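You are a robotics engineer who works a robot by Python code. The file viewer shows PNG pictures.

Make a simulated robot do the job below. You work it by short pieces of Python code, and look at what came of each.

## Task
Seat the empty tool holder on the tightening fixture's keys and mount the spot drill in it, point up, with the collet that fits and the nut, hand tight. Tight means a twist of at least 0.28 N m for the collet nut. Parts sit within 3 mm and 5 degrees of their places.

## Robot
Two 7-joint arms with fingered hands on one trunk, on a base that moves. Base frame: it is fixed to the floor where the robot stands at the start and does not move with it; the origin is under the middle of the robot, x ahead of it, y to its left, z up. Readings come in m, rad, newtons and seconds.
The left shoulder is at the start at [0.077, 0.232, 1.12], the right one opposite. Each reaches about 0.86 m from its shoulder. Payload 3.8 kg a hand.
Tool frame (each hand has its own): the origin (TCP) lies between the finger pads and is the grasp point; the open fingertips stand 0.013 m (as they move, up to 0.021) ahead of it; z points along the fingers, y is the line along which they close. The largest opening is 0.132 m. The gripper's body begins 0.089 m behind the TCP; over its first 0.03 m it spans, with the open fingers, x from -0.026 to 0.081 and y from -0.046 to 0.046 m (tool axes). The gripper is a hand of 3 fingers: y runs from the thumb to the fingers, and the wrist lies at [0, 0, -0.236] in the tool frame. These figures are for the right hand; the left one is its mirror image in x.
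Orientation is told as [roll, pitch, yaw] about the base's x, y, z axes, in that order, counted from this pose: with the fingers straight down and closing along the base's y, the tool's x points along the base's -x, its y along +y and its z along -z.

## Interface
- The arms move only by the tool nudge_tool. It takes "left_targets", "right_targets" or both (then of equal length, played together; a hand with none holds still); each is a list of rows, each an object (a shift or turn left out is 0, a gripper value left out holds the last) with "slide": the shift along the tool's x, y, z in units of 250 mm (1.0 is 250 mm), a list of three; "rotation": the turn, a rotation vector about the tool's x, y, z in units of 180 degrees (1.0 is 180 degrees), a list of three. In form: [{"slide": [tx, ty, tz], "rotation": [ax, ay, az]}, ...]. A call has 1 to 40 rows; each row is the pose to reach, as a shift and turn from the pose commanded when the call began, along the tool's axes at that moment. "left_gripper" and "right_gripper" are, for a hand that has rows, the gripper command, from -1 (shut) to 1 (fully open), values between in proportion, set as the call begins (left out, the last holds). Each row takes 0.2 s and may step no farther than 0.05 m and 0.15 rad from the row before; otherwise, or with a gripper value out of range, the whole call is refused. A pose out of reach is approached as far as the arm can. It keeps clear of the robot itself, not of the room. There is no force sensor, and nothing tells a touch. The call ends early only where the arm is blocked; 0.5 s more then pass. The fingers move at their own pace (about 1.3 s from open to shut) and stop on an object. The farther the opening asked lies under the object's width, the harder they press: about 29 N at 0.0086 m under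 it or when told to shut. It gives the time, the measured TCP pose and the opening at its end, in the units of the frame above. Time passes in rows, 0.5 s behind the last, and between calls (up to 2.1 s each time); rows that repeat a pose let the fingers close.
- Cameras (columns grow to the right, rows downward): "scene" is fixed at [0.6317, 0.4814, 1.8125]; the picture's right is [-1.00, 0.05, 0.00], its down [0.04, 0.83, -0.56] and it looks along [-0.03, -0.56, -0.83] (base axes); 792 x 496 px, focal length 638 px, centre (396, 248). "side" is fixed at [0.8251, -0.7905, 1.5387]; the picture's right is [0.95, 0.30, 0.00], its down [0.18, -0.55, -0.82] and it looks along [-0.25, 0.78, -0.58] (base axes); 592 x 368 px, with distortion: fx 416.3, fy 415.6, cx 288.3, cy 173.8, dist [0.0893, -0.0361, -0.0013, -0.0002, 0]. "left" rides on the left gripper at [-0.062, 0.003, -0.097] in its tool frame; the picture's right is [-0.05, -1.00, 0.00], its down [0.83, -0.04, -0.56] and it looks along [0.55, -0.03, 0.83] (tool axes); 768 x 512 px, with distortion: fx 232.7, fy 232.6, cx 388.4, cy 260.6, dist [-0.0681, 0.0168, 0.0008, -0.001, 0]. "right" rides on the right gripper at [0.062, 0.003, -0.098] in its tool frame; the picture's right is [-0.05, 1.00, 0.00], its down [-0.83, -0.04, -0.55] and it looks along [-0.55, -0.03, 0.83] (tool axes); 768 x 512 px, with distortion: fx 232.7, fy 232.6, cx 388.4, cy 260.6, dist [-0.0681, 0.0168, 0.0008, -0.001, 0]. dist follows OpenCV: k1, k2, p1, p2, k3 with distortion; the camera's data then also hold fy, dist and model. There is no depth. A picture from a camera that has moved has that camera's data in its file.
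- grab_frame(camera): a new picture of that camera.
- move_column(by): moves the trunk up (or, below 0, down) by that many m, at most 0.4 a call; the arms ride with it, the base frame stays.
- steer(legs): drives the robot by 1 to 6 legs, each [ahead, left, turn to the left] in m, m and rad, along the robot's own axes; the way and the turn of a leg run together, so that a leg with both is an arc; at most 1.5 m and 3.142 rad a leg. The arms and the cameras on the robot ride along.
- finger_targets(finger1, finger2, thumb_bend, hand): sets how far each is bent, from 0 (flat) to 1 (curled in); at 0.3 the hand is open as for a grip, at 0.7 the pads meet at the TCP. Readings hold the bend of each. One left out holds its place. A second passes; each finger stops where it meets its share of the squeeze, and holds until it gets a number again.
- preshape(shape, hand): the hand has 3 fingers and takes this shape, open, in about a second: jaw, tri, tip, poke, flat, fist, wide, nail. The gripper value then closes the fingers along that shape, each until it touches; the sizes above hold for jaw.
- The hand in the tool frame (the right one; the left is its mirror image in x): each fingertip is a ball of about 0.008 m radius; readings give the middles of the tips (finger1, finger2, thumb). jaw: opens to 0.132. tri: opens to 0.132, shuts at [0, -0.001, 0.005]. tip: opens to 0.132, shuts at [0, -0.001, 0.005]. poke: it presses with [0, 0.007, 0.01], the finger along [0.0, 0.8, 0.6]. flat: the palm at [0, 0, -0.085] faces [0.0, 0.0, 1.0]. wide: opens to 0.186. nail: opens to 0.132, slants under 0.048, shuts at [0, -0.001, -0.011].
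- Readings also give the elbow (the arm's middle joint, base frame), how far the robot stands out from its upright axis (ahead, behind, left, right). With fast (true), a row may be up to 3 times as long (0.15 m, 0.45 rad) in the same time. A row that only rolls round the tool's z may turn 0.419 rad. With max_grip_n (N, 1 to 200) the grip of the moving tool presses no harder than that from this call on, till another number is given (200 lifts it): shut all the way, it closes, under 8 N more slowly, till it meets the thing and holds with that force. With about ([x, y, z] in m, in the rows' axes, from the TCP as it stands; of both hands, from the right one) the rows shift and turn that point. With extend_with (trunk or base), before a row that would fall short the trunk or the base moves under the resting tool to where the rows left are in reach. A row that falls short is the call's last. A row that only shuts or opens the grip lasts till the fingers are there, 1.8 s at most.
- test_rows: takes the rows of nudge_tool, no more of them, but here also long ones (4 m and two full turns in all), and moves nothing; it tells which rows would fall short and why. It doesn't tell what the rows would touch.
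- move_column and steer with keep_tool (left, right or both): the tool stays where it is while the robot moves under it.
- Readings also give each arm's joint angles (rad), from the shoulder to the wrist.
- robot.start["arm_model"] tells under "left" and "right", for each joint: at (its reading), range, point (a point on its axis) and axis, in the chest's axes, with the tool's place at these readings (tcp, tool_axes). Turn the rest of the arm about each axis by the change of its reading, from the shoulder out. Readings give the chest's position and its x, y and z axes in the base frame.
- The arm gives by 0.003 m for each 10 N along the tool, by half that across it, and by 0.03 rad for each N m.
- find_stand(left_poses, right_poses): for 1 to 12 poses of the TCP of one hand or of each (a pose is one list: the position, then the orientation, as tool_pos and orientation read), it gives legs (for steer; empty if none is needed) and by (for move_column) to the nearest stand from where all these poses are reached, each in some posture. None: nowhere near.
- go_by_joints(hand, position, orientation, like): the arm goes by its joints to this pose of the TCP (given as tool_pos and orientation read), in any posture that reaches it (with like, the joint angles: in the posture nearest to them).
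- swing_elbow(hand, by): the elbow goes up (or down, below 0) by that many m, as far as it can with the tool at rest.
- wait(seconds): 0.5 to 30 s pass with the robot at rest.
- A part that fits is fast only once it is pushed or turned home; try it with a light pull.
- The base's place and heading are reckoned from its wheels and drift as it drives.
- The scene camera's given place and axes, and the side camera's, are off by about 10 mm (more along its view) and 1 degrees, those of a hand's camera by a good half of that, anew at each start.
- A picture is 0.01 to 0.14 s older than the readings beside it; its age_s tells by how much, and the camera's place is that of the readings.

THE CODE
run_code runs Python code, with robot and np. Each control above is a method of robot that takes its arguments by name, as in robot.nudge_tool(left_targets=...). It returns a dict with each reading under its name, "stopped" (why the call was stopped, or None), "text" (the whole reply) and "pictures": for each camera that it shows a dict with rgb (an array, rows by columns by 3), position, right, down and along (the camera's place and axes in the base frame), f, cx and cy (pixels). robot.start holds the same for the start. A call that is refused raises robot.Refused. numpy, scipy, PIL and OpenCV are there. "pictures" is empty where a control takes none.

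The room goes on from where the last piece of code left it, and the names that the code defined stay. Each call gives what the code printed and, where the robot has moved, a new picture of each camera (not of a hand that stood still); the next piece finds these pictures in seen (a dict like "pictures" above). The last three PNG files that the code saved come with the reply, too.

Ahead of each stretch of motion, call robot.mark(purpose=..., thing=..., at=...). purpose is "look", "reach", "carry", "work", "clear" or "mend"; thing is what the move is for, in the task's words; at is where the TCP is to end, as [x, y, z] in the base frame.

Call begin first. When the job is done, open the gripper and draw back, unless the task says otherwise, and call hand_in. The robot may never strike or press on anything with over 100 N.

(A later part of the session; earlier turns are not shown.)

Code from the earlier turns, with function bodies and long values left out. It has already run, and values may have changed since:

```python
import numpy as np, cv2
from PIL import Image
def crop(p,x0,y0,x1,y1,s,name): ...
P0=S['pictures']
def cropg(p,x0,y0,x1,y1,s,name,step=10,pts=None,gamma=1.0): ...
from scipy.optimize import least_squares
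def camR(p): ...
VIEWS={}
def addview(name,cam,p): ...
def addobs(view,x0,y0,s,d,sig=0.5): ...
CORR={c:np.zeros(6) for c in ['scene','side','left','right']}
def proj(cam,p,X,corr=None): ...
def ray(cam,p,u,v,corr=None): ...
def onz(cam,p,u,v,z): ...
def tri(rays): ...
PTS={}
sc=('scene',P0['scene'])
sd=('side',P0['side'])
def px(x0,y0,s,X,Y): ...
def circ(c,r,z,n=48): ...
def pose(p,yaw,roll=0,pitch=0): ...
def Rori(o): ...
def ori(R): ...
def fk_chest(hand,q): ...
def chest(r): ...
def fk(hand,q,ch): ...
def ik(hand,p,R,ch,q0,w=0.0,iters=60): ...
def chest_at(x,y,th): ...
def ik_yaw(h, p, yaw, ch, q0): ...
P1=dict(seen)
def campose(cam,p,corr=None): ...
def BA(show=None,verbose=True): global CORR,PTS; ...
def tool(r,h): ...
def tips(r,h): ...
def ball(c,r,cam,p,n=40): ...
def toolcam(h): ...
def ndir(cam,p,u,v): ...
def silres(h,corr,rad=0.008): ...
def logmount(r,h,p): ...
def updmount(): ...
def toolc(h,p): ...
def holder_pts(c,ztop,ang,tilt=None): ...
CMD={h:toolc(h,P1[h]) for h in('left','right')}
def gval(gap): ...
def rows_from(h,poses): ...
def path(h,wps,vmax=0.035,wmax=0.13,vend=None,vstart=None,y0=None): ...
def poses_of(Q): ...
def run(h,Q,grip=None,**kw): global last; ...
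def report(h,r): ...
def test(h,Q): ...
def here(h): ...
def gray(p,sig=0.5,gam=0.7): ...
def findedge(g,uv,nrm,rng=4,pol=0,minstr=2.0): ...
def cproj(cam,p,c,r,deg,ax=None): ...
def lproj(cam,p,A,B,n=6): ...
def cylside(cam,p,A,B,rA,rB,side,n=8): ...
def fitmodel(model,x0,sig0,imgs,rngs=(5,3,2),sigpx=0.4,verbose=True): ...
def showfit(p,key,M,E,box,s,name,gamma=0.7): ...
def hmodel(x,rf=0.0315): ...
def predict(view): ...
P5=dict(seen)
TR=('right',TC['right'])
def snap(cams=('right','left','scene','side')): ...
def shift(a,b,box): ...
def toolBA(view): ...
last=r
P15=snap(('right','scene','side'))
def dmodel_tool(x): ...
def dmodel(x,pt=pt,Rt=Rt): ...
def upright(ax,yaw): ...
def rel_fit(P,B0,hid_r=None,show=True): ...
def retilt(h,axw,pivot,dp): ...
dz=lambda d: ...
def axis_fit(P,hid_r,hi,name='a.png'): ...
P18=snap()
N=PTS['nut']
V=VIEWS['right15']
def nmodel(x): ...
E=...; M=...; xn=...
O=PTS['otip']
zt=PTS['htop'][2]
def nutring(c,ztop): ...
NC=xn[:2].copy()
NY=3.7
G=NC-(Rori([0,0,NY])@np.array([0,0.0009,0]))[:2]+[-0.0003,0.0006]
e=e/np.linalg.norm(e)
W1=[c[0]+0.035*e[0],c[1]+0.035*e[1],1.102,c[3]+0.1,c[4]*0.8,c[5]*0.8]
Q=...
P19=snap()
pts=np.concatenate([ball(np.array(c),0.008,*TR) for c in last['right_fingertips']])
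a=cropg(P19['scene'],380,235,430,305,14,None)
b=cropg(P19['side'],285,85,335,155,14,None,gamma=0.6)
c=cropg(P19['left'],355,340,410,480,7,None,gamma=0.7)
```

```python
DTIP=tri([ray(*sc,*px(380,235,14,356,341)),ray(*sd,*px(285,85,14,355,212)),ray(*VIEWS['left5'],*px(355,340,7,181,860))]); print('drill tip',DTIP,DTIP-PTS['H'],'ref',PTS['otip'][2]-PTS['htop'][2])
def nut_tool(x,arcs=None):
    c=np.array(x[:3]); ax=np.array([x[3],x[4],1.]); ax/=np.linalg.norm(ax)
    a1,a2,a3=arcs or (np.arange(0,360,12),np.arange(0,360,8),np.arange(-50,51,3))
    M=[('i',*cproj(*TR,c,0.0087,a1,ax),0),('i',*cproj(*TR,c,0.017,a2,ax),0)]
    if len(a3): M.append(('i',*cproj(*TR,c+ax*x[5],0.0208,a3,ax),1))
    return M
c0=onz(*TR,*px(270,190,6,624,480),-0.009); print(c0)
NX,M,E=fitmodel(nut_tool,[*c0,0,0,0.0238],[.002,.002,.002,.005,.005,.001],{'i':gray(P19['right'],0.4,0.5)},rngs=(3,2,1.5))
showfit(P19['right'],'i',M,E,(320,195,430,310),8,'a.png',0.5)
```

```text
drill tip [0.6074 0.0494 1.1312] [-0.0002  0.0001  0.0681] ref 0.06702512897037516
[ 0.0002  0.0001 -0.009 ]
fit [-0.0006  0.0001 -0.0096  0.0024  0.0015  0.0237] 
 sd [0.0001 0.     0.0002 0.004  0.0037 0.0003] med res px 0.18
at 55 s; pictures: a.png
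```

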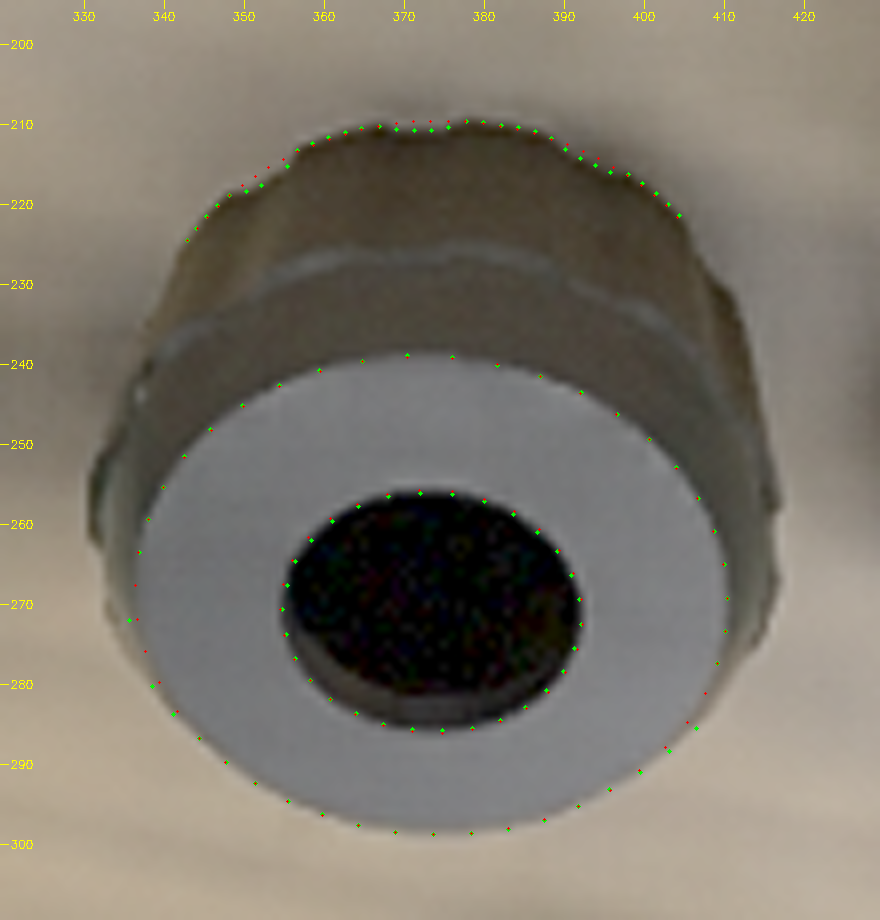

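```python
c=np.array(here('right')); c[2]+=0.0015
r=run('right',[c,c,c,c],grip=-1)
P20=snap(('right',))
ARCS=(np.arange(0,360,12),np.r_[-48:49:8,150:211:8],np.arange(-36,25,3))
NX,M,E=fitmodel(lambda x:nut_tool(x,ARCS),[NX[0],NX[1],NX[2]+0.0015,0,0,0.0237],[.002,.002,.002,.03,.03,.0002],{'i':gray(P20['right'],0.4,0.5)},rngs=(4,2,1.5))
showfit(P20['right'],'i',M,E,(290,195,460,310),7,'a.png',0.5)
```

```text
t 56.6 stopped None | cmd [ 0.9033 -0.2691  0.8995] [ 0.      0.     -2.5832]
 read [0.9038, -0.2692, 0.8995] [-0.003, 0.0, -2.587] gap 0.0358 bend [0.59, 0.59, 0.59]
 tips [[0.012, 0.0257, 0.0041], [-0.0118, 0.0266, 0.0059], [-0.0002, -0.0271, 0.0045]] q [1.848, 1.215, -1.396, 1.246, -1.412, 1.508, -1.473] chest [0.2719, -0.0552, 1.1036]
cam tool [ 0.9037 -0.2691  0.9   ] [-0.0024  0.0004 -2.5893]
fit [-0.0005  0.0008 -0.0071 -0.0022  0.0129  0.0238] 
 sd [0.0001 0.0001 0.0002 0.0046 0.0096 0.0002] med res px 0.25
at 57 s; pictures: scene, right, side, a.png
```

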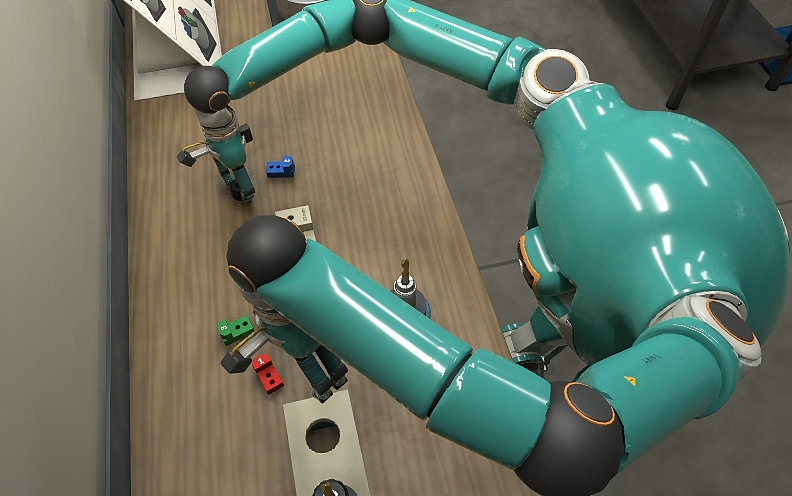

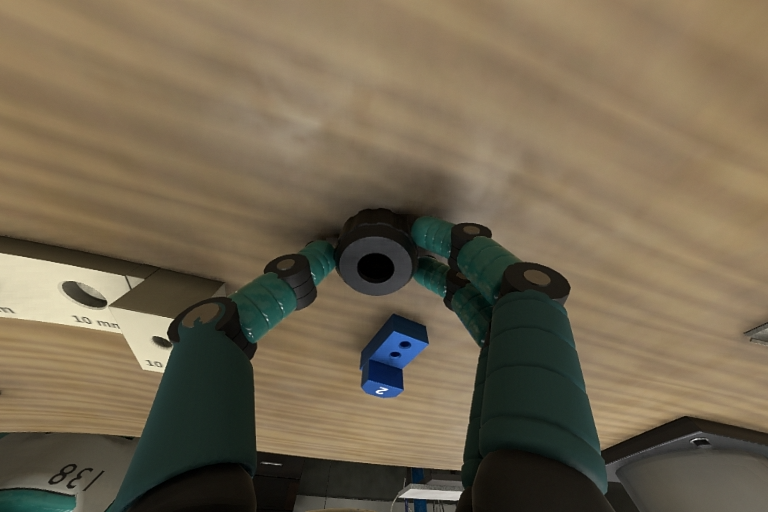

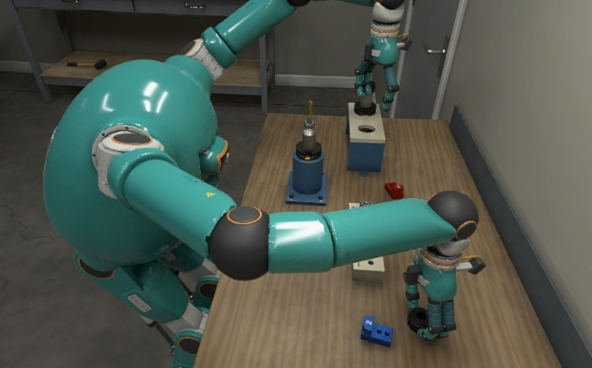

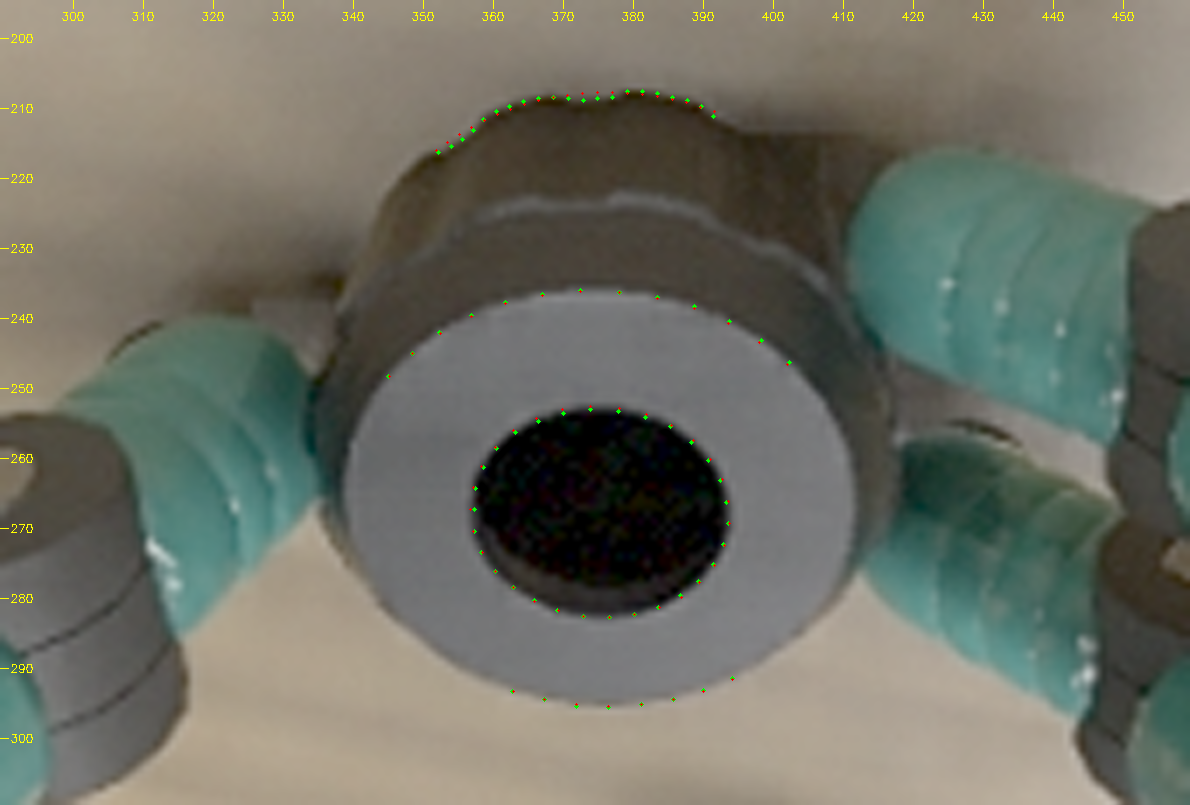

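```python
H=PTS['H']; AX=np.array([0.6074,0.0494]); SY=6.05
NOFF=np.array([NX[0],NX[1]+0.0001,0])
def npose(z,yaw,cen=None):
    cen=AX if cen is None else cen
    return [*(cen-(Rori([0,0,yaw])@NOFF)[:2]),z,yaw,0,0]
T=npose(1.097,SY); c=here('right')
robot.mark(purpose='carry',thing='collet nut',at=[float(T[0]),float(T[1]),1.078])
Q=path('right',[[c[0]-0.002,c[1]+0.002,0.93,NY+0.08],[c[0]-0.06,c[1]+0.065,1.04,NY+0.65],[T[0]+0.075,T[1]-0.08,1.16,SY-0.55],[T[0]+0.004,T[1]-0.004,1.172,SY-0.04],[T[0],T[1],1.155,SY],T],vmax=0.03,wmax=0.14,vstart=0.006,vend=0.005)
print(Q[:,:4]); test('right',Q)
```

```text
[[ 0.903  -0.2688  0.9099  3.7242]
 [ 0.9014 -0.2672  0.9292  3.7772]
 [ 0.8955 -0.2609  0.9555  3.8773]
 [ 0.8846 -0.249   0.9806  3.9938]
 [ 0.8712 -0.2344  1.0029  4.1141]
 [ 0.8565 -0.2184  1.0234  4.2382]
 [ 0.841  -0.2017  1.0427  4.3693]
 [ 0.825  -0.1844  1.061   4.5   ]
 [ 0.8083 -0.1665  1.0783  4.6261]
 [ 0.7912 -0.1482  1.0944  4.7496]
 [ 0.7735 -0.1293  1.1094  4.8723]
 [ 0.7554 -0.11    1.1231  4.9956]
 [ 0.7367 -0.0901  1.1354  5.1211]
 [ 0.7177 -0.0698  1.1461  5.2501]
 [ 0.6981 -0.0489  1.1547  5.3842]
 [ 0.6784 -0.0278  1.1608  5.5233]
 [ 0.6584 -0.0063  1.1652  5.6626]
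 [ 0.6383  0.0154  1.1688  5.8019]
 [ 0.619   0.036   1.1714  5.9413]
 [ 0.607   0.0484  1.1597  6.0466]
 [ 0.6067  0.0487  1.136   6.05  ]
 [ 0.6067  0.0487  1.1177  6.05  ]
 [ 0.6067  0.0487  1.1047  6.05  ]
 [ 0.6067  0.0487  1.097   6.05  ]]
24 rows: every row is in reach
right fingertips at the last pose, as now bent (base frame): [[0.601, 0.077, 1.092], [0.625, 0.072, 1.092], [0.6, 0.022, 1.093]]
at 57 s; pictures: scene, side
```

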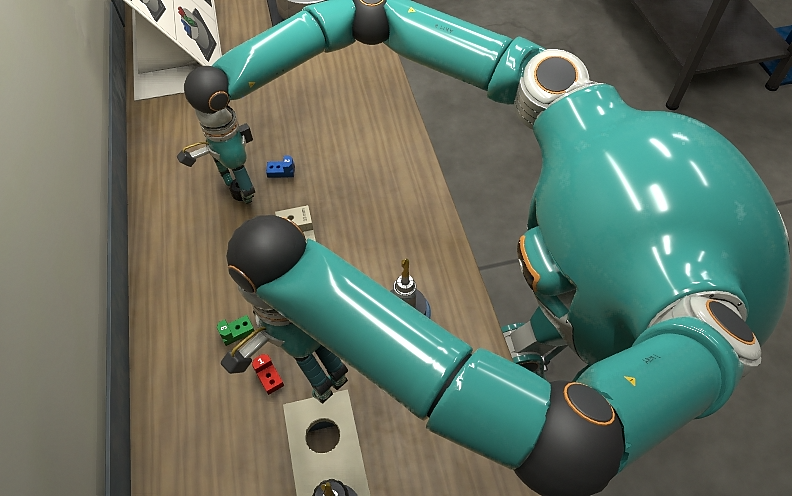

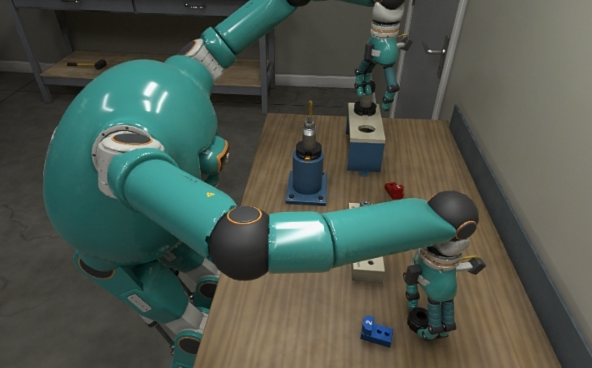

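```python
T=npose(1.152,SY)
Q=path('right',[[c[0]-0.002,c[1]+0.002,0.93,NY+0.08],[c[0]-0.06,c[1]+0.065,1.04,NY+0.65],[T[0]+0.075,T[1]-0.08,1.158,SY-0.55],[T[0]+0.004,T[1]-0.004,1.168,SY-0.04],T],vmax=0.03,wmax=0.14,vstart=0.006,vend=0.005)
print(Q[-7:,:4])
r=run('right',Q)
P21=snap()
NX,M,E=fitmodel(lambda x:nut_tool(x,ARCS),NX,[.002,.002,.002,.03,.03,.0002],{'i':gray(P21['right'],0.4,0.5)},rngs=(3,2,1.5))
showfit(P21['right'],'i',M,E,(300,130,450,310),6,'a.png',0.5)
a=cropg(P21['scene'],375,220,435,300,12,None,gamma=0.7); b=cropg(P21['side'],280,60,340,140,12,None,gamma=0.6); c_=cropg(P21['left'],345,375,420,512,7,None,gamma=0.7)
Image.fromarray(np.hstack([a[:959],b[:959],c_])).save('b.png')
```

```text
[[ 0.678  -0.0274  1.1588  5.5261]
 [ 0.6579 -0.0058  1.1625  5.6655]
 [ 0.6386  0.0151  1.1653  5.7996]
 [ 0.6231  0.0316  1.1672  5.9103]
 [ 0.6122  0.0431  1.168   5.996 ]
 [ 0.6079  0.0475  1.1595  6.0371]
 [ 0.6067  0.0487  1.152   6.05  ]]
t 61.5 stopped None | cmd [0.6067 0.0487 1.152 ] [ 0.      0.     -0.2332]
 read [0.6057, 0.0483, 1.1517] [0.0, 0.004, -0.232] gap 0.034 bend [0.6, 0.6, 0.6]
 tips [[0.0118, 0.0242, 0.0046], [-0.0124, 0.025, 0.0048], [0.0004, -0.0244, 0.003]] q [2.499, 0.696, -1.183, 1.553, -0.998, 1.834, -2.728] chest [0.2729, -0.0554, 1.1006]
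cam tool [0.6055 0.0483 1.1521] [ 0.0001  0.0035 -0.2339]
fit [-0.0013  0.0015 -0.0077  0.0154 -0.0113  0.0238] 
 sd [0.0001 0.0001 0.0002 0.0043 0.0095 0.0002] med res px 0.12
at 61 s; pictures: scene, right, side, a.png, b.png
```

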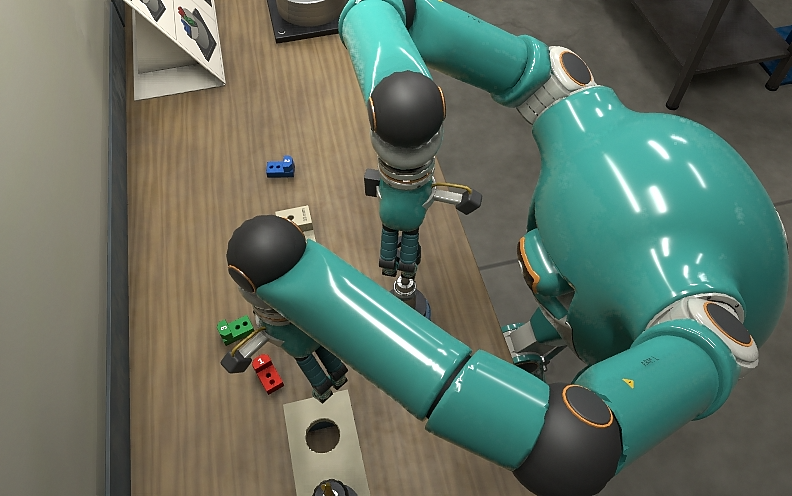

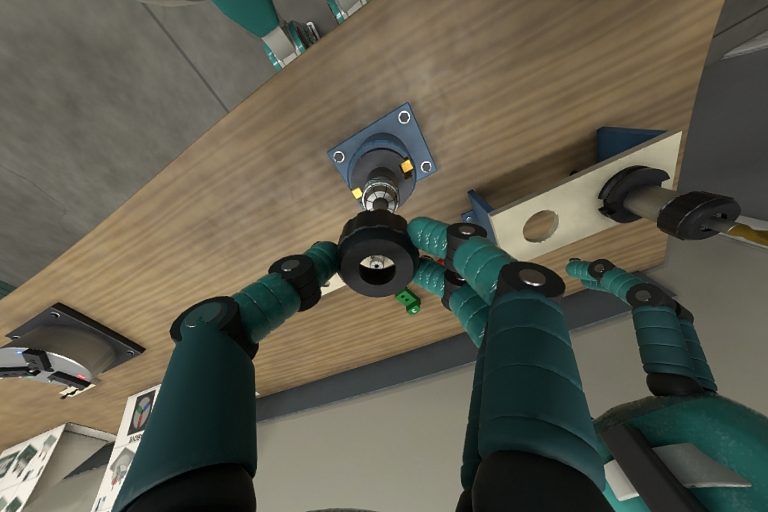

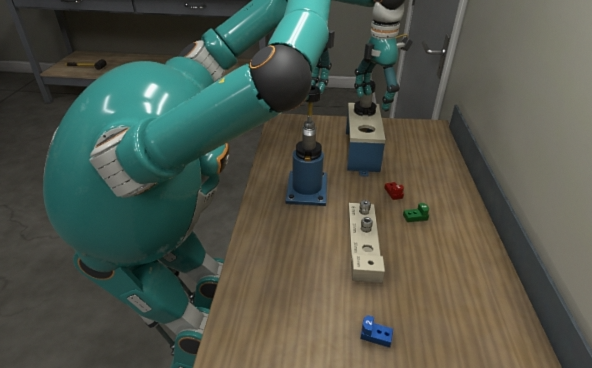

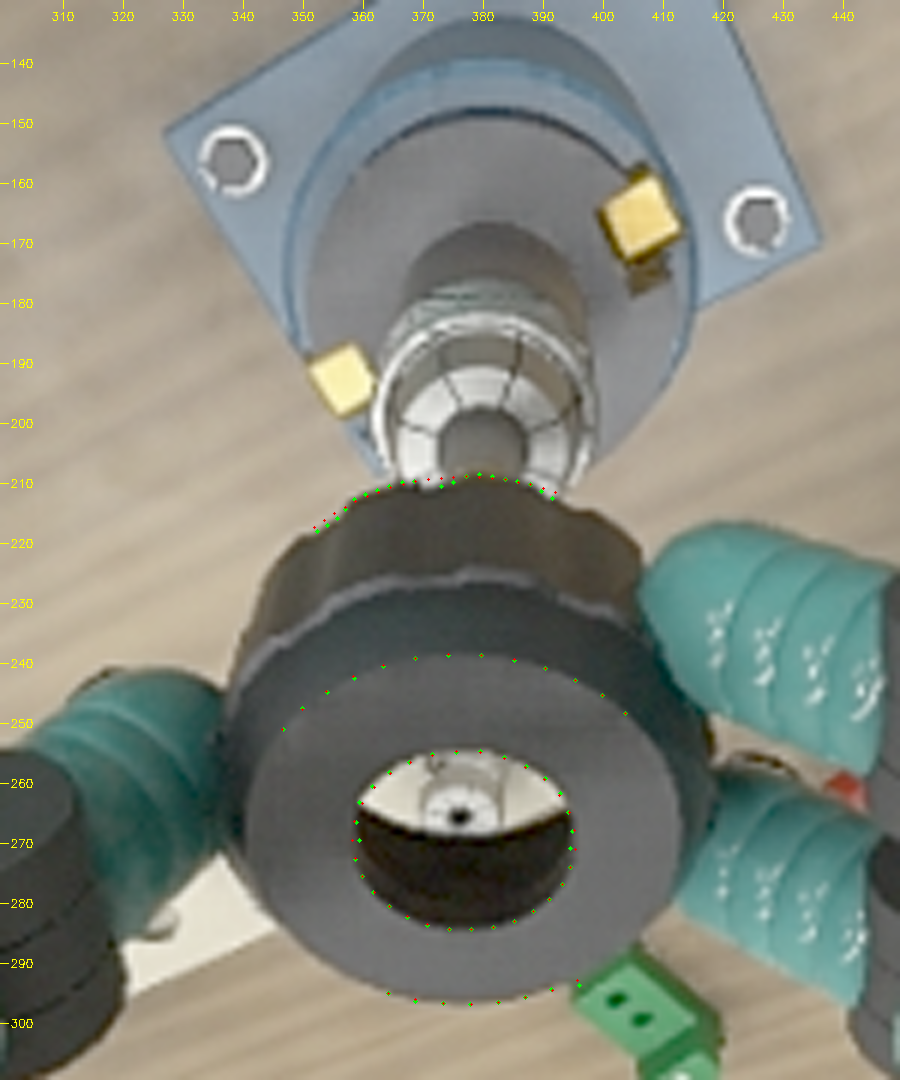

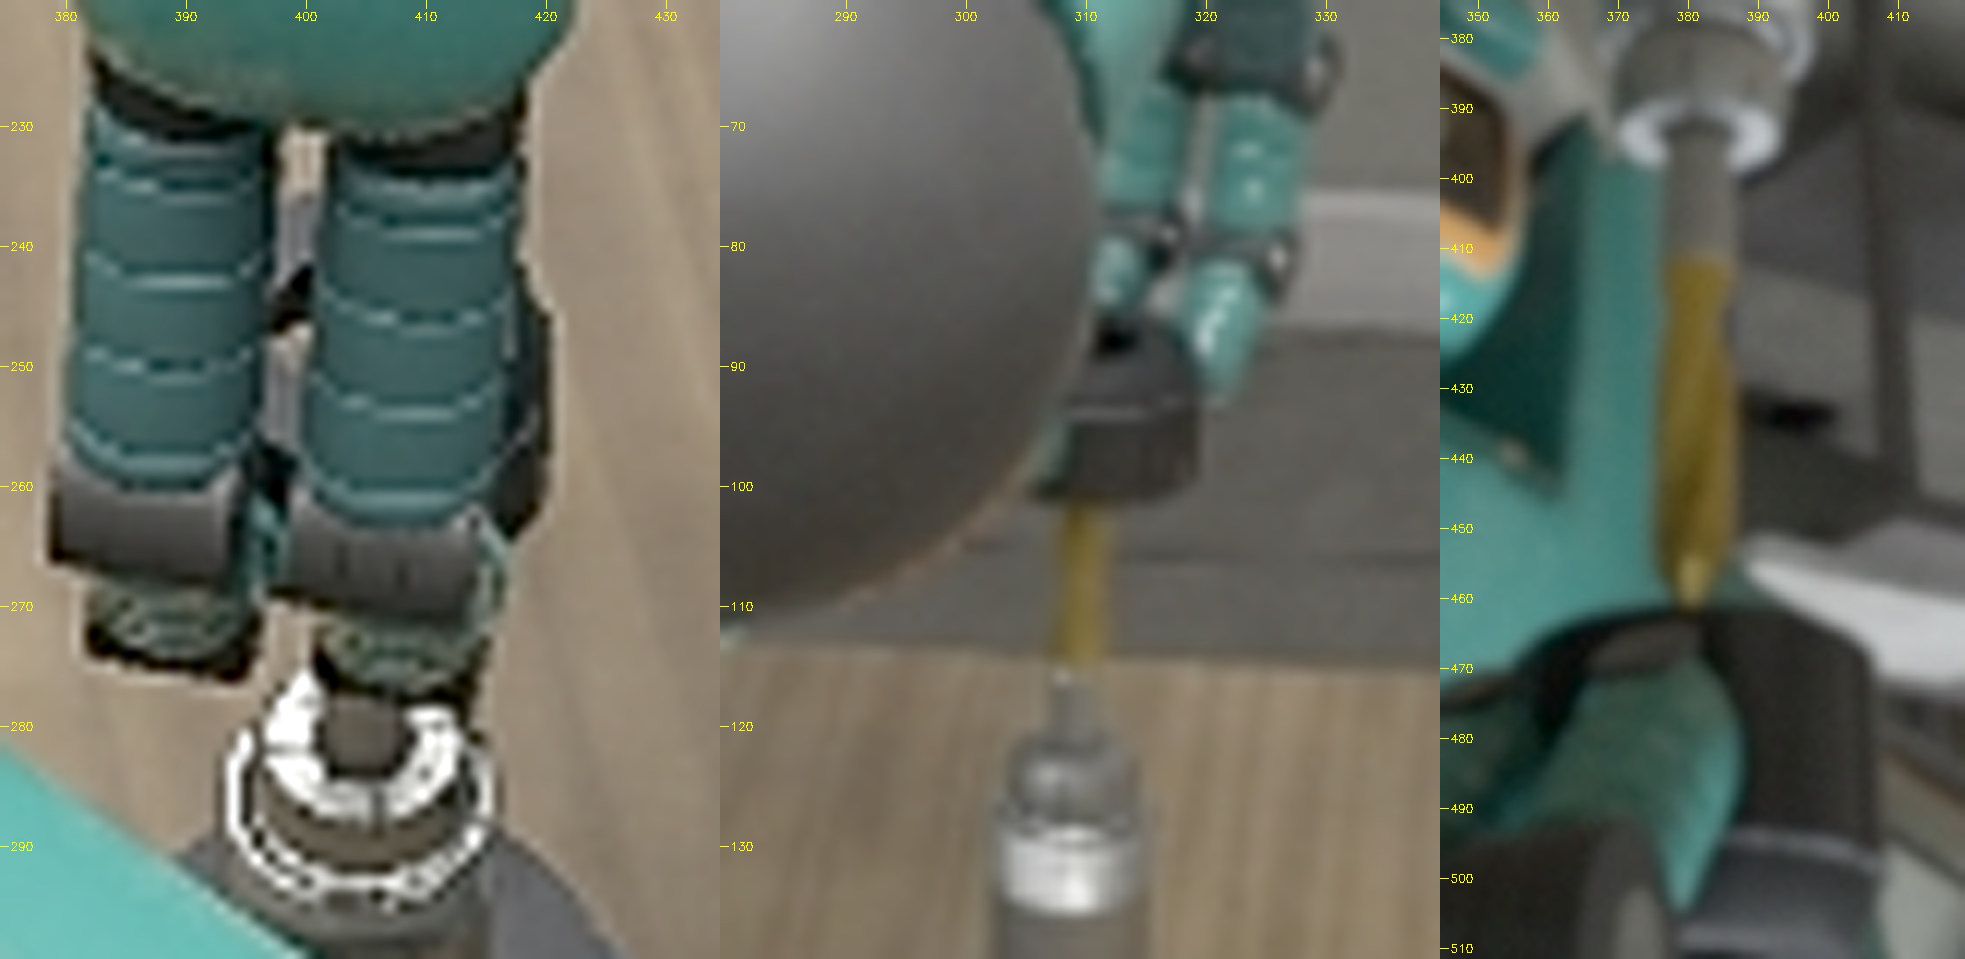

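```python
addview('right21','right',P21['right'])
addobs('right21',300,130,6,dict(keyL=(642,218),keyR=(343,381),bNR=(231,160),bFL=(759,220),pNR=(163,134),pFL=(824,242),CT=(483,452),c6=(459,817),gh2=(617,1000),gh1=(642,1019)),0.4)
updmount(); BA(['H','CT','bore'])
pt,Rt=toolBA('right21'); print(pt,ori(Rt),CMD['right'][0])
nax=np.array([NX[3],NX[4],1]); top=pt+Rt@NX[:3]; bot=top+Rt@nax*0.0238
print('top',top-PTS['CT'],'bot',bot-PTS['CT'],'axis',Rt@nax)
pts=np.concatenate([circ(bot,0.0208,bot[2],40),circ(top,0.017,top[2],30)])
b=cropg(P21['side'],290,75,330,115,20,None,gamma=0.6,pts=proj(*sd,pts)); c_=cropg(P21['left'],340,432,420,512,10,None,gamma=0.6,pts=proj(*VIEWS['left5'],pts)+[0.4,-0.25])
Image.fromarray(np.hstack([b,c_])).save('b.png')
```

```text
scene [ 0.0087  0.0064 -0.015  -0.0042 -0.0198 -0.0155] [0.0017 0.0019 0.0017 0.0019 0.0018 0.0019]
side [-0.0005 -0.0042  0.0082 -0.0001 -0.0019 -0.0029] [0.0026 0.0031 0.0021 0.0031 0.0026 0.0023]
left [-0.0025  0.      0.0087 -0.0023  0.0018  0.0035] [0.0003 0.0003 0.0004 0.0019 0.0016 0.0015]
right [ 0.0057 -0.0016  0.001   0.0021  0.0103 -0.0052] [0.0003 0.0003 0.0004 0.0013 0.0015 0.0014]
drift [-0.0015  0.0026  0.0029]
CT [0.6068 0.0495 1.0757] [0.3 0.4 0.5]
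H [0.6074 0.0493 1.0631] [0.5 0.6 0.7]
bore [0.6068 0.0489 0.9901] [0.5 0.5 0.8]
scene0 rms 0.19 [] []
right0 rms 0.27 [ 0.1  0.2 -0.1  0.2  0.8  0.8] []
left0 rms 0.31 [ 0.1  0.1  0.1 -0.5  0.5  0.1] []
side0 rms 0.2 [] []
left1 rms 0.24 [-0.1  0.2  0.1  0.3  0.7 -2.1] []
right1 rms 0.24 [-0.3 -0.1 -0.1  1.1 -1.   0.8] [('pNR', array([ 0.9, -0.2])), ('dtip', array([0.1, 0.8]))]
left2 rms 0.65 [-0.5 -0.4 -0.2  2.7 -1.8  0.6] [('keyR', array([-0.6,  2. ]))]
left3 rms 0.16 [-0.4 -0.5 -0.1  0.3  0.7 -2.2] []
left5 rms 0.43 [-0.4  0.4 -0.1 -2.7 -1.8  0.2] [('ct9', array([1.7, 0.2]))]
scene5 rms 0.11 [] []
side5 rms 0.06 [] []
right6 rms 0.16 [-0.2 -0.1  0.6  0.9 -0.3  1.4] []
right7 rms 0.19 [-0.4 -0.4  0.1 -0.1  1.  -0.6] []
right9 rms 0.15 [ 0.6 -0.2 -0.1  0.   0.6  0.7] []
scene9 rms 0.11 [] []
right11 rms 0.07 [-0.4 -0.  -0.   0.1 -0.3  0.1] []
right12 rms 0.29 [ 1.   0.7 -0.4 -0.6 -0.4 -0. ] []
scene11 rms 0.07 [] []
side11 rms 0.5 [] []
right15 rms 0.26 [ 0.2 -0.1  0.   0.1  0.6 -0.1] []
right21 rms 0.26 [ 0.2  0.4  0.2 -1.9  0.2  0.2] []
[0.6062 0.0485 1.1522] [ 0.0002  0.0015 -0.2334] [0.6067 0.0487 1.152 ]
top [0.001  0.0002 0.0842] bot [0.0005 0.     0.0604] axis [-0.019  -0.0069 -1.    ]
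at 61 s; pictures: b.png
```

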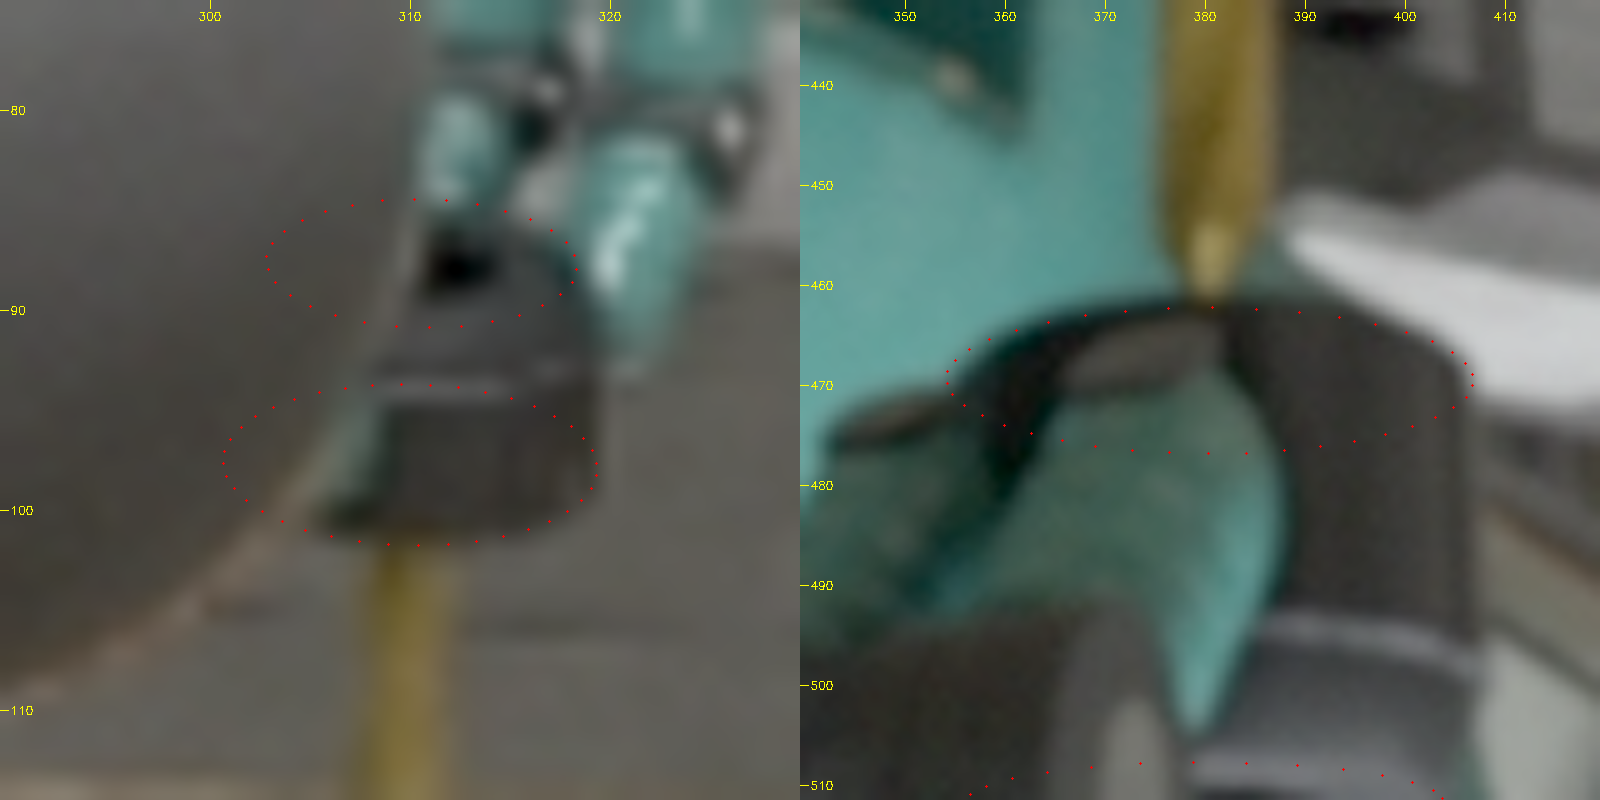

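```python
c=np.array(here('right'))
Q=path('right',[[c[0]-0.0002,c[1],1.0825,SY]],vmax=0.014,vstart=0.005,vend=0.003); print(Q[:,2])
r=run('right',Q)
P22=snap()
def nutviews(P,name='b.png'):
    a=cropg(P['scene'],375,250,435,320,12,None,gamma=0.7); b=cropg(P['side'],280,90,340,160,12,None,gamma=0.6); c_=cropg(P['left'],340,340,420,445,8,None,gamma=0.6)
    Image.fromarray(np.hstack([a,b,c_])).save(name)
nutviews(P22)
cropg(P22['right'],300,140,450,370,5,'a.png',gamma=0.5)
```

```text
[1.1456 1.1357 1.123  1.1107 1.1004 1.0923 1.0863 1.0825]
t 63.5 stopped None | cmd [0.6065 0.0487 1.0825] [ 0.      0.     -0.2332]
 read [0.6067, 0.0488, 1.0828] [0.0, 0.004, -0.233] gap 0.0341 bend [0.61, 0.6, 0.6]
 tips [[0.0118, 0.0242, 0.0046], [-0.0124, 0.025, 0.0048], [0.0002, -0.0249, 0.0029]] q [2.379, 0.712, -1.227, 1.724, -1.086, 1.702, -2.665] chest [0.271, -0.0549, 1.1023]
cam tool [0.6057 0.048  1.0819] [ 0.0008  0.0045 -0.2346]
at 63 s; pictures: scene, right, side, a.png
```

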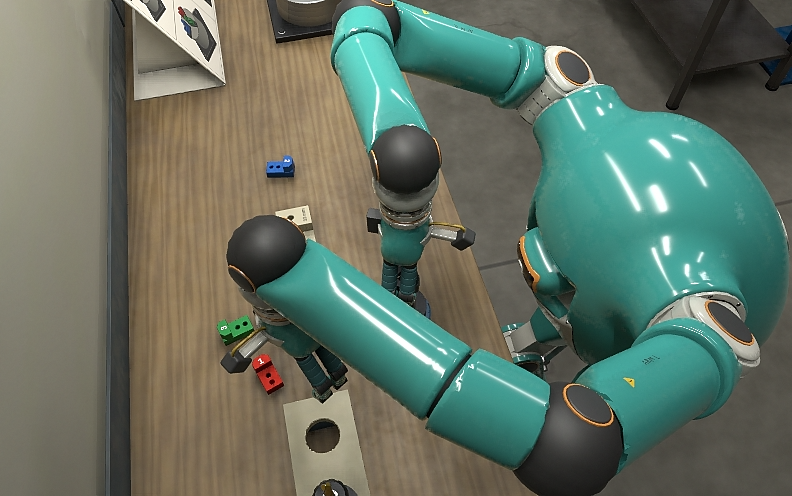

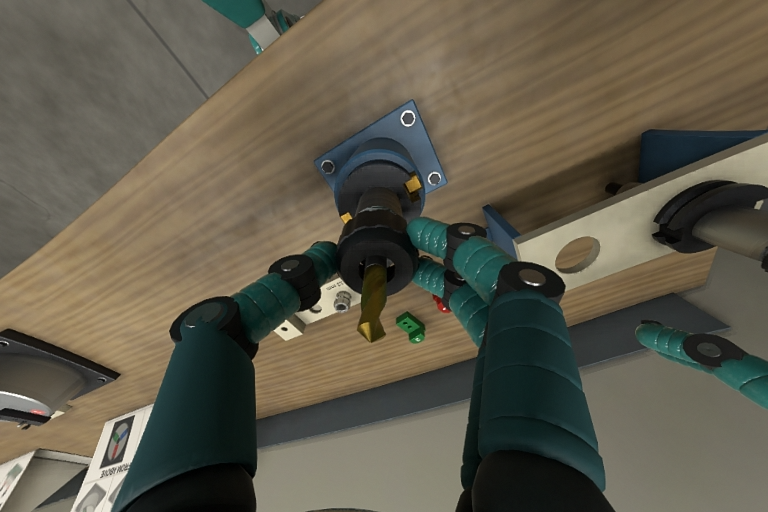

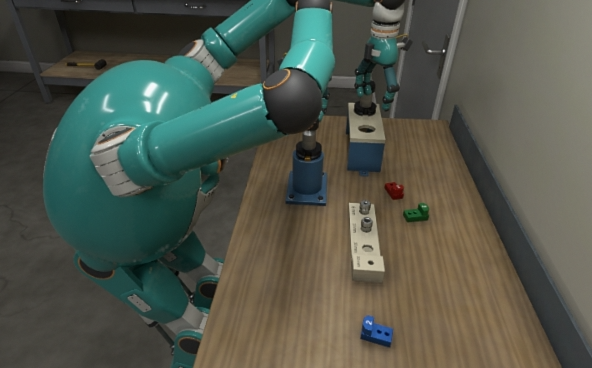

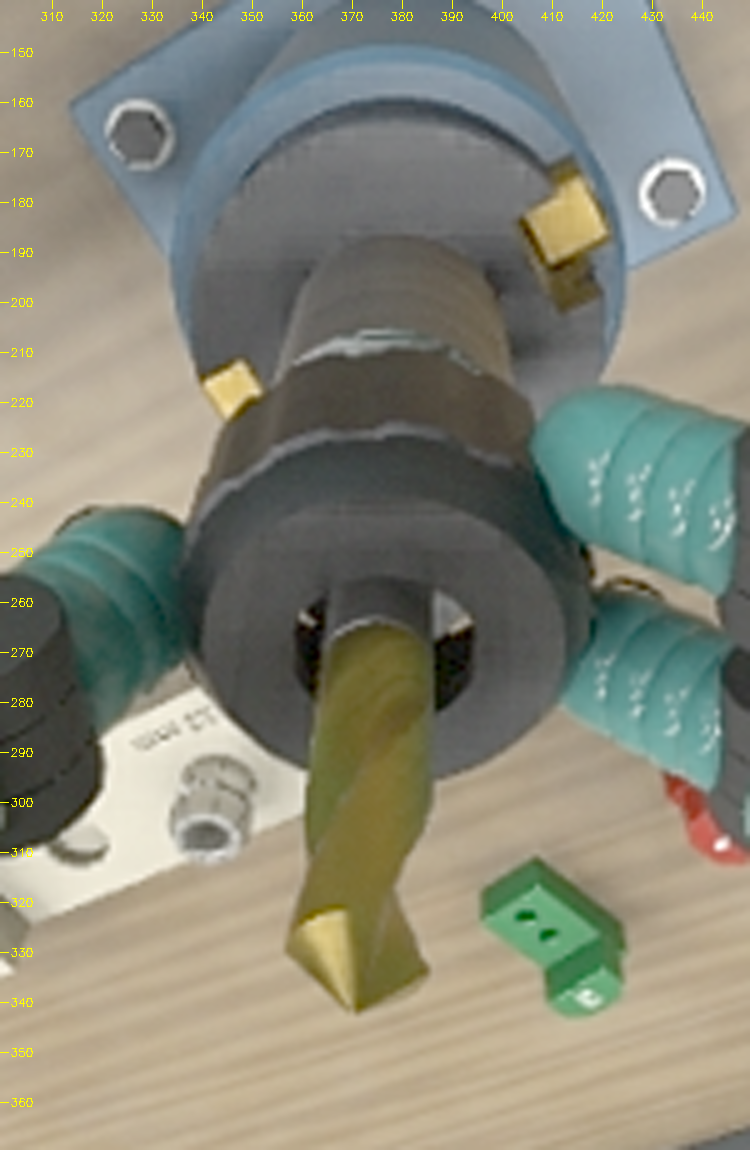

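```python
PTS['DTIP']=DTIP+[-0.0003,0,0]
def pnp(P,x0,y0,s,d,verbose=True):
    p=P['right']; names=list(d); uv=np.array([px(x0,y0,s,*d[n]) for n in names]); X=np.array([PTS[n] for n in names])
    def res(v):
        corr=dict(CORR); corr[id(p)]=v
        return np.concatenate([((proj('right',p,X,corr)-uv)/0.3).ravel(),v/np.array([.001]*3+[.002]*3)])
    s_=least_squares(res,np.zeros(6),loss='soft_l1',x_scale=0.001); CORR[id(p)]=s_.x
    t,R=campose('right',p); tc,Rc=campose(*TR); Rt=R@Rc.T; pt=t-Rt@tc
    if verbose: print('tool',pt,ori(Rt),'minus cmd',pt-CMD['right'][0],'rms px',np.sqrt((s_.fun[:-6]**2).mean())*0.3)
    return pt,Rt
pt,Rt=pnp(P22,300,140,5,dict(keyL=(566,218),keyR=(232,389),bNR=(139,136),bFL=(673,194),pNR=(69,104),pFL=(740,213),DTIP=(356,1008),gh2=(526,916),gh1=(548,935),c13=(205,836)))
print('in-hand shift',shift(P21['right'],P22['right'],(345,222,405,250)))
top=pt+Rt@NX[:3]; bot=top+Rt@nax*0.0238; H=PTS['H']
print('top',top-H,'bot',bot-H)
pts=np.concatenate([circ(bot,0.0208,bot[2],40),circ(top,0.017,top[2],30),circ(H,0.0158,H[2],30)])
print(shift(P5['left'],P22['left'],(330,228,440,340)))
a=cropg(P22['left'],345,345,420,440,10,None,gamma=0.6,pts=proj(*VIEWS['left5'],pts)+[0.4,-0.25]); b=cropg(P22['side'],290,110,330,148,25,None,gamma=0.6,pts=proj(*sd,pts))
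Image.fromarray(np.hstack([a,b])).save('a.png')
```

```text
tool [0.6073 0.0483 1.0824] [ 0.0011  0.0046 -0.2341] minus cmd [ 0.0008 -0.0004 -0.0001] rms px 0.5964023872557535
in-hand shift [-0.1635  0.0793]
top [0.0015 0.0001 0.0271] bot [ 0.001  -0.      0.0033]
[0.0328 0.2674]
at 63 s; pictures: a.png
```

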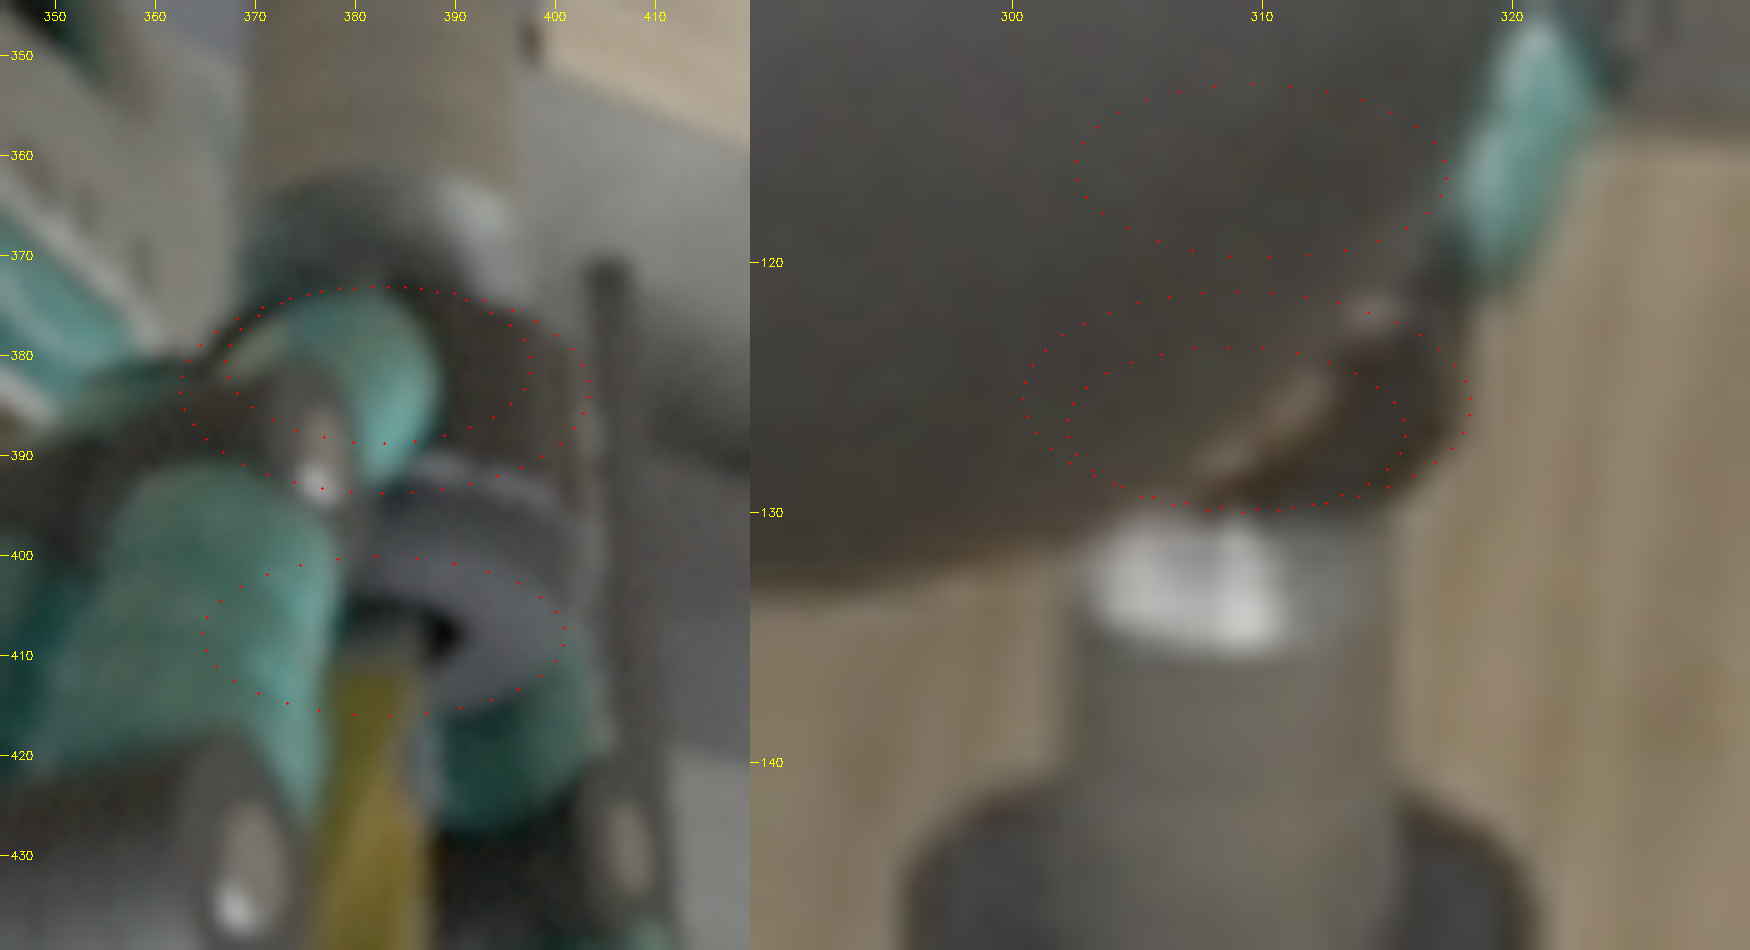

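```python
aw=-(Rt@nax); print(aw)
W=np.array(retilt('right',[0.7*aw[0],0.7*aw[1],1],bot-pt,np.array([-0.0009,0.0001,0])))
Q=np.array([dz(-d) for d in(0.001,0.003,0.005,0.0062,0.0073)]); print(Q[-1])
r=run('right',Q)
P23=snap()
nutviews(P23)
cropg(P23['right'],300,140,450,370,5,'a.png',gamma=0.5)
```

```text
[0.0218 0.0053 0.9999]
[ 0.6053  0.0487  1.0752  6.0499  0.0071 -0.014 ]
t 64.7 stopped None | cmd [0.6053 0.0487 1.0752] [ 0.0071 -0.014  -0.2332]
 read [0.6054, 0.0483, 1.0763] [0.008, -0.013, -0.233] gap 0.0344 bend [0.61, 0.6, 0.6]
 tips [[0.0118, 0.0242, 0.0046], [-0.0124, 0.025, 0.0048], [0.0002, -0.0249, 0.0029]] q [2.375, 0.712, -1.232, 1.751, -1.105, 1.688, -2.648] chest [0.2708, -0.055, 1.1024]
cam tool [0.6048 0.0481 1.0764] [ 0.0055 -0.0152 -0.2337]
at 65 s; pictures: scene, right, side, a.png
```

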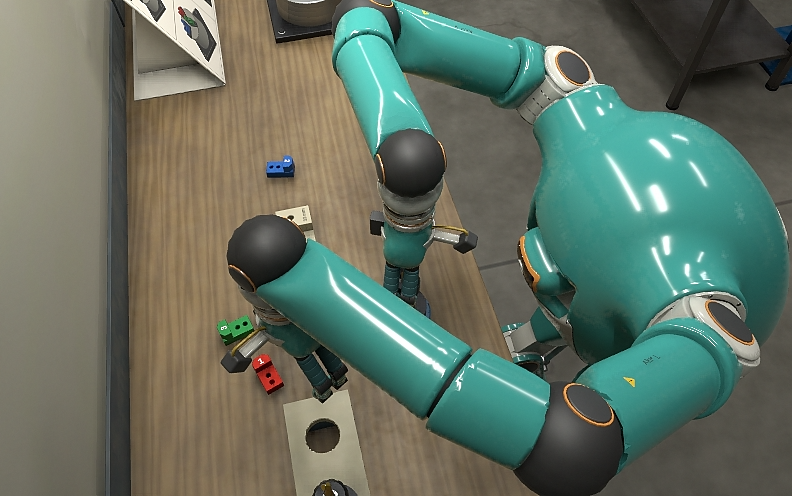

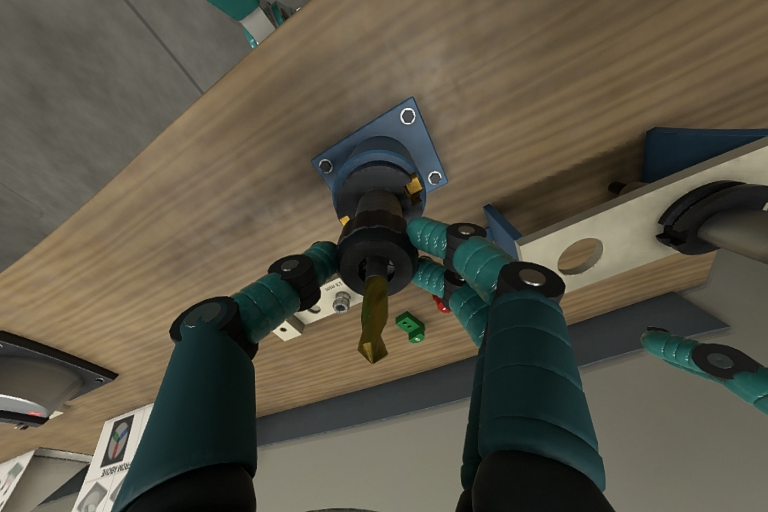

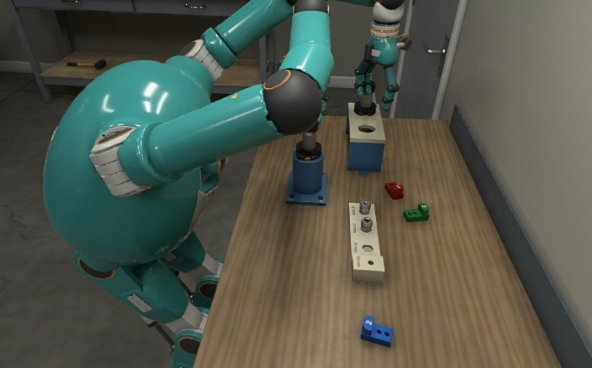

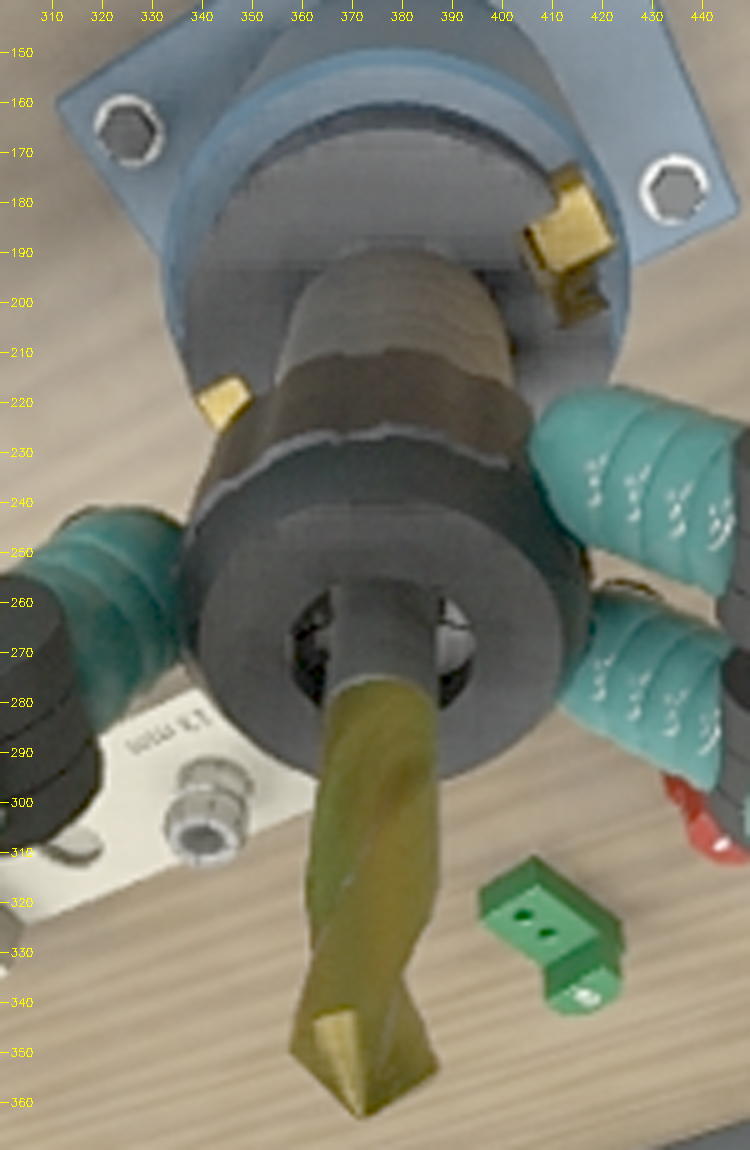

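```python
pt,Rt=pnp(P23,300,140,5,dict(keyL=(570,226),keyR=(224,402),bNR=(128,133),bFL=(675,192),pNR=(57,101),pFL=(742,211),DTIP=(363,1114),gh2=(523,915),gh1=(547,933),c13=(203,838)))
print('in-hand shift',shift(P21['right'],P23['right'],(345,222,405,250)))
top=pt+Rt@NX[:3]; bot=top+Rt@nax*0.0238
print('top',top-H,'bot',bot-H)
pts=np.concatenate([circ(bot,0.0208,bot[2],40),circ(top,0.017,top[2],30)])
print(shift(P5['left'],P23['left'],(330,228,440,340)))
a=cropg(P23['left'],345,345,420,440,10,None,gamma=0.6,pts=proj(*VIEWS['left5'],pts)+[0.4,-0.25]); b=cropg(P23['side'],290,110,330,148,25,None,gamma=0.6,pts=proj(*sd,pts))
Image.fromarray(np.hstack([a,b])).save('a.png')
print('nut shift in left',shift(P22['left'],P23['left'],(385,378,402,402)))
```

```text
tool [0.6058 0.0484 1.0764] [ 0.0059 -0.0141 -0.2339] minus cmd [ 0.0005 -0.0004  0.0013] rms px 0.7025296107000452
in-hand shift [-0.7798  0.4296]
top [-0.0001  0.0002  0.0211] bot [-0.0002  0.     -0.0027]
[0.002  0.0392]
nut shift in left [-0.9739 -5.5401]
at 65 s; pictures: a.png
```

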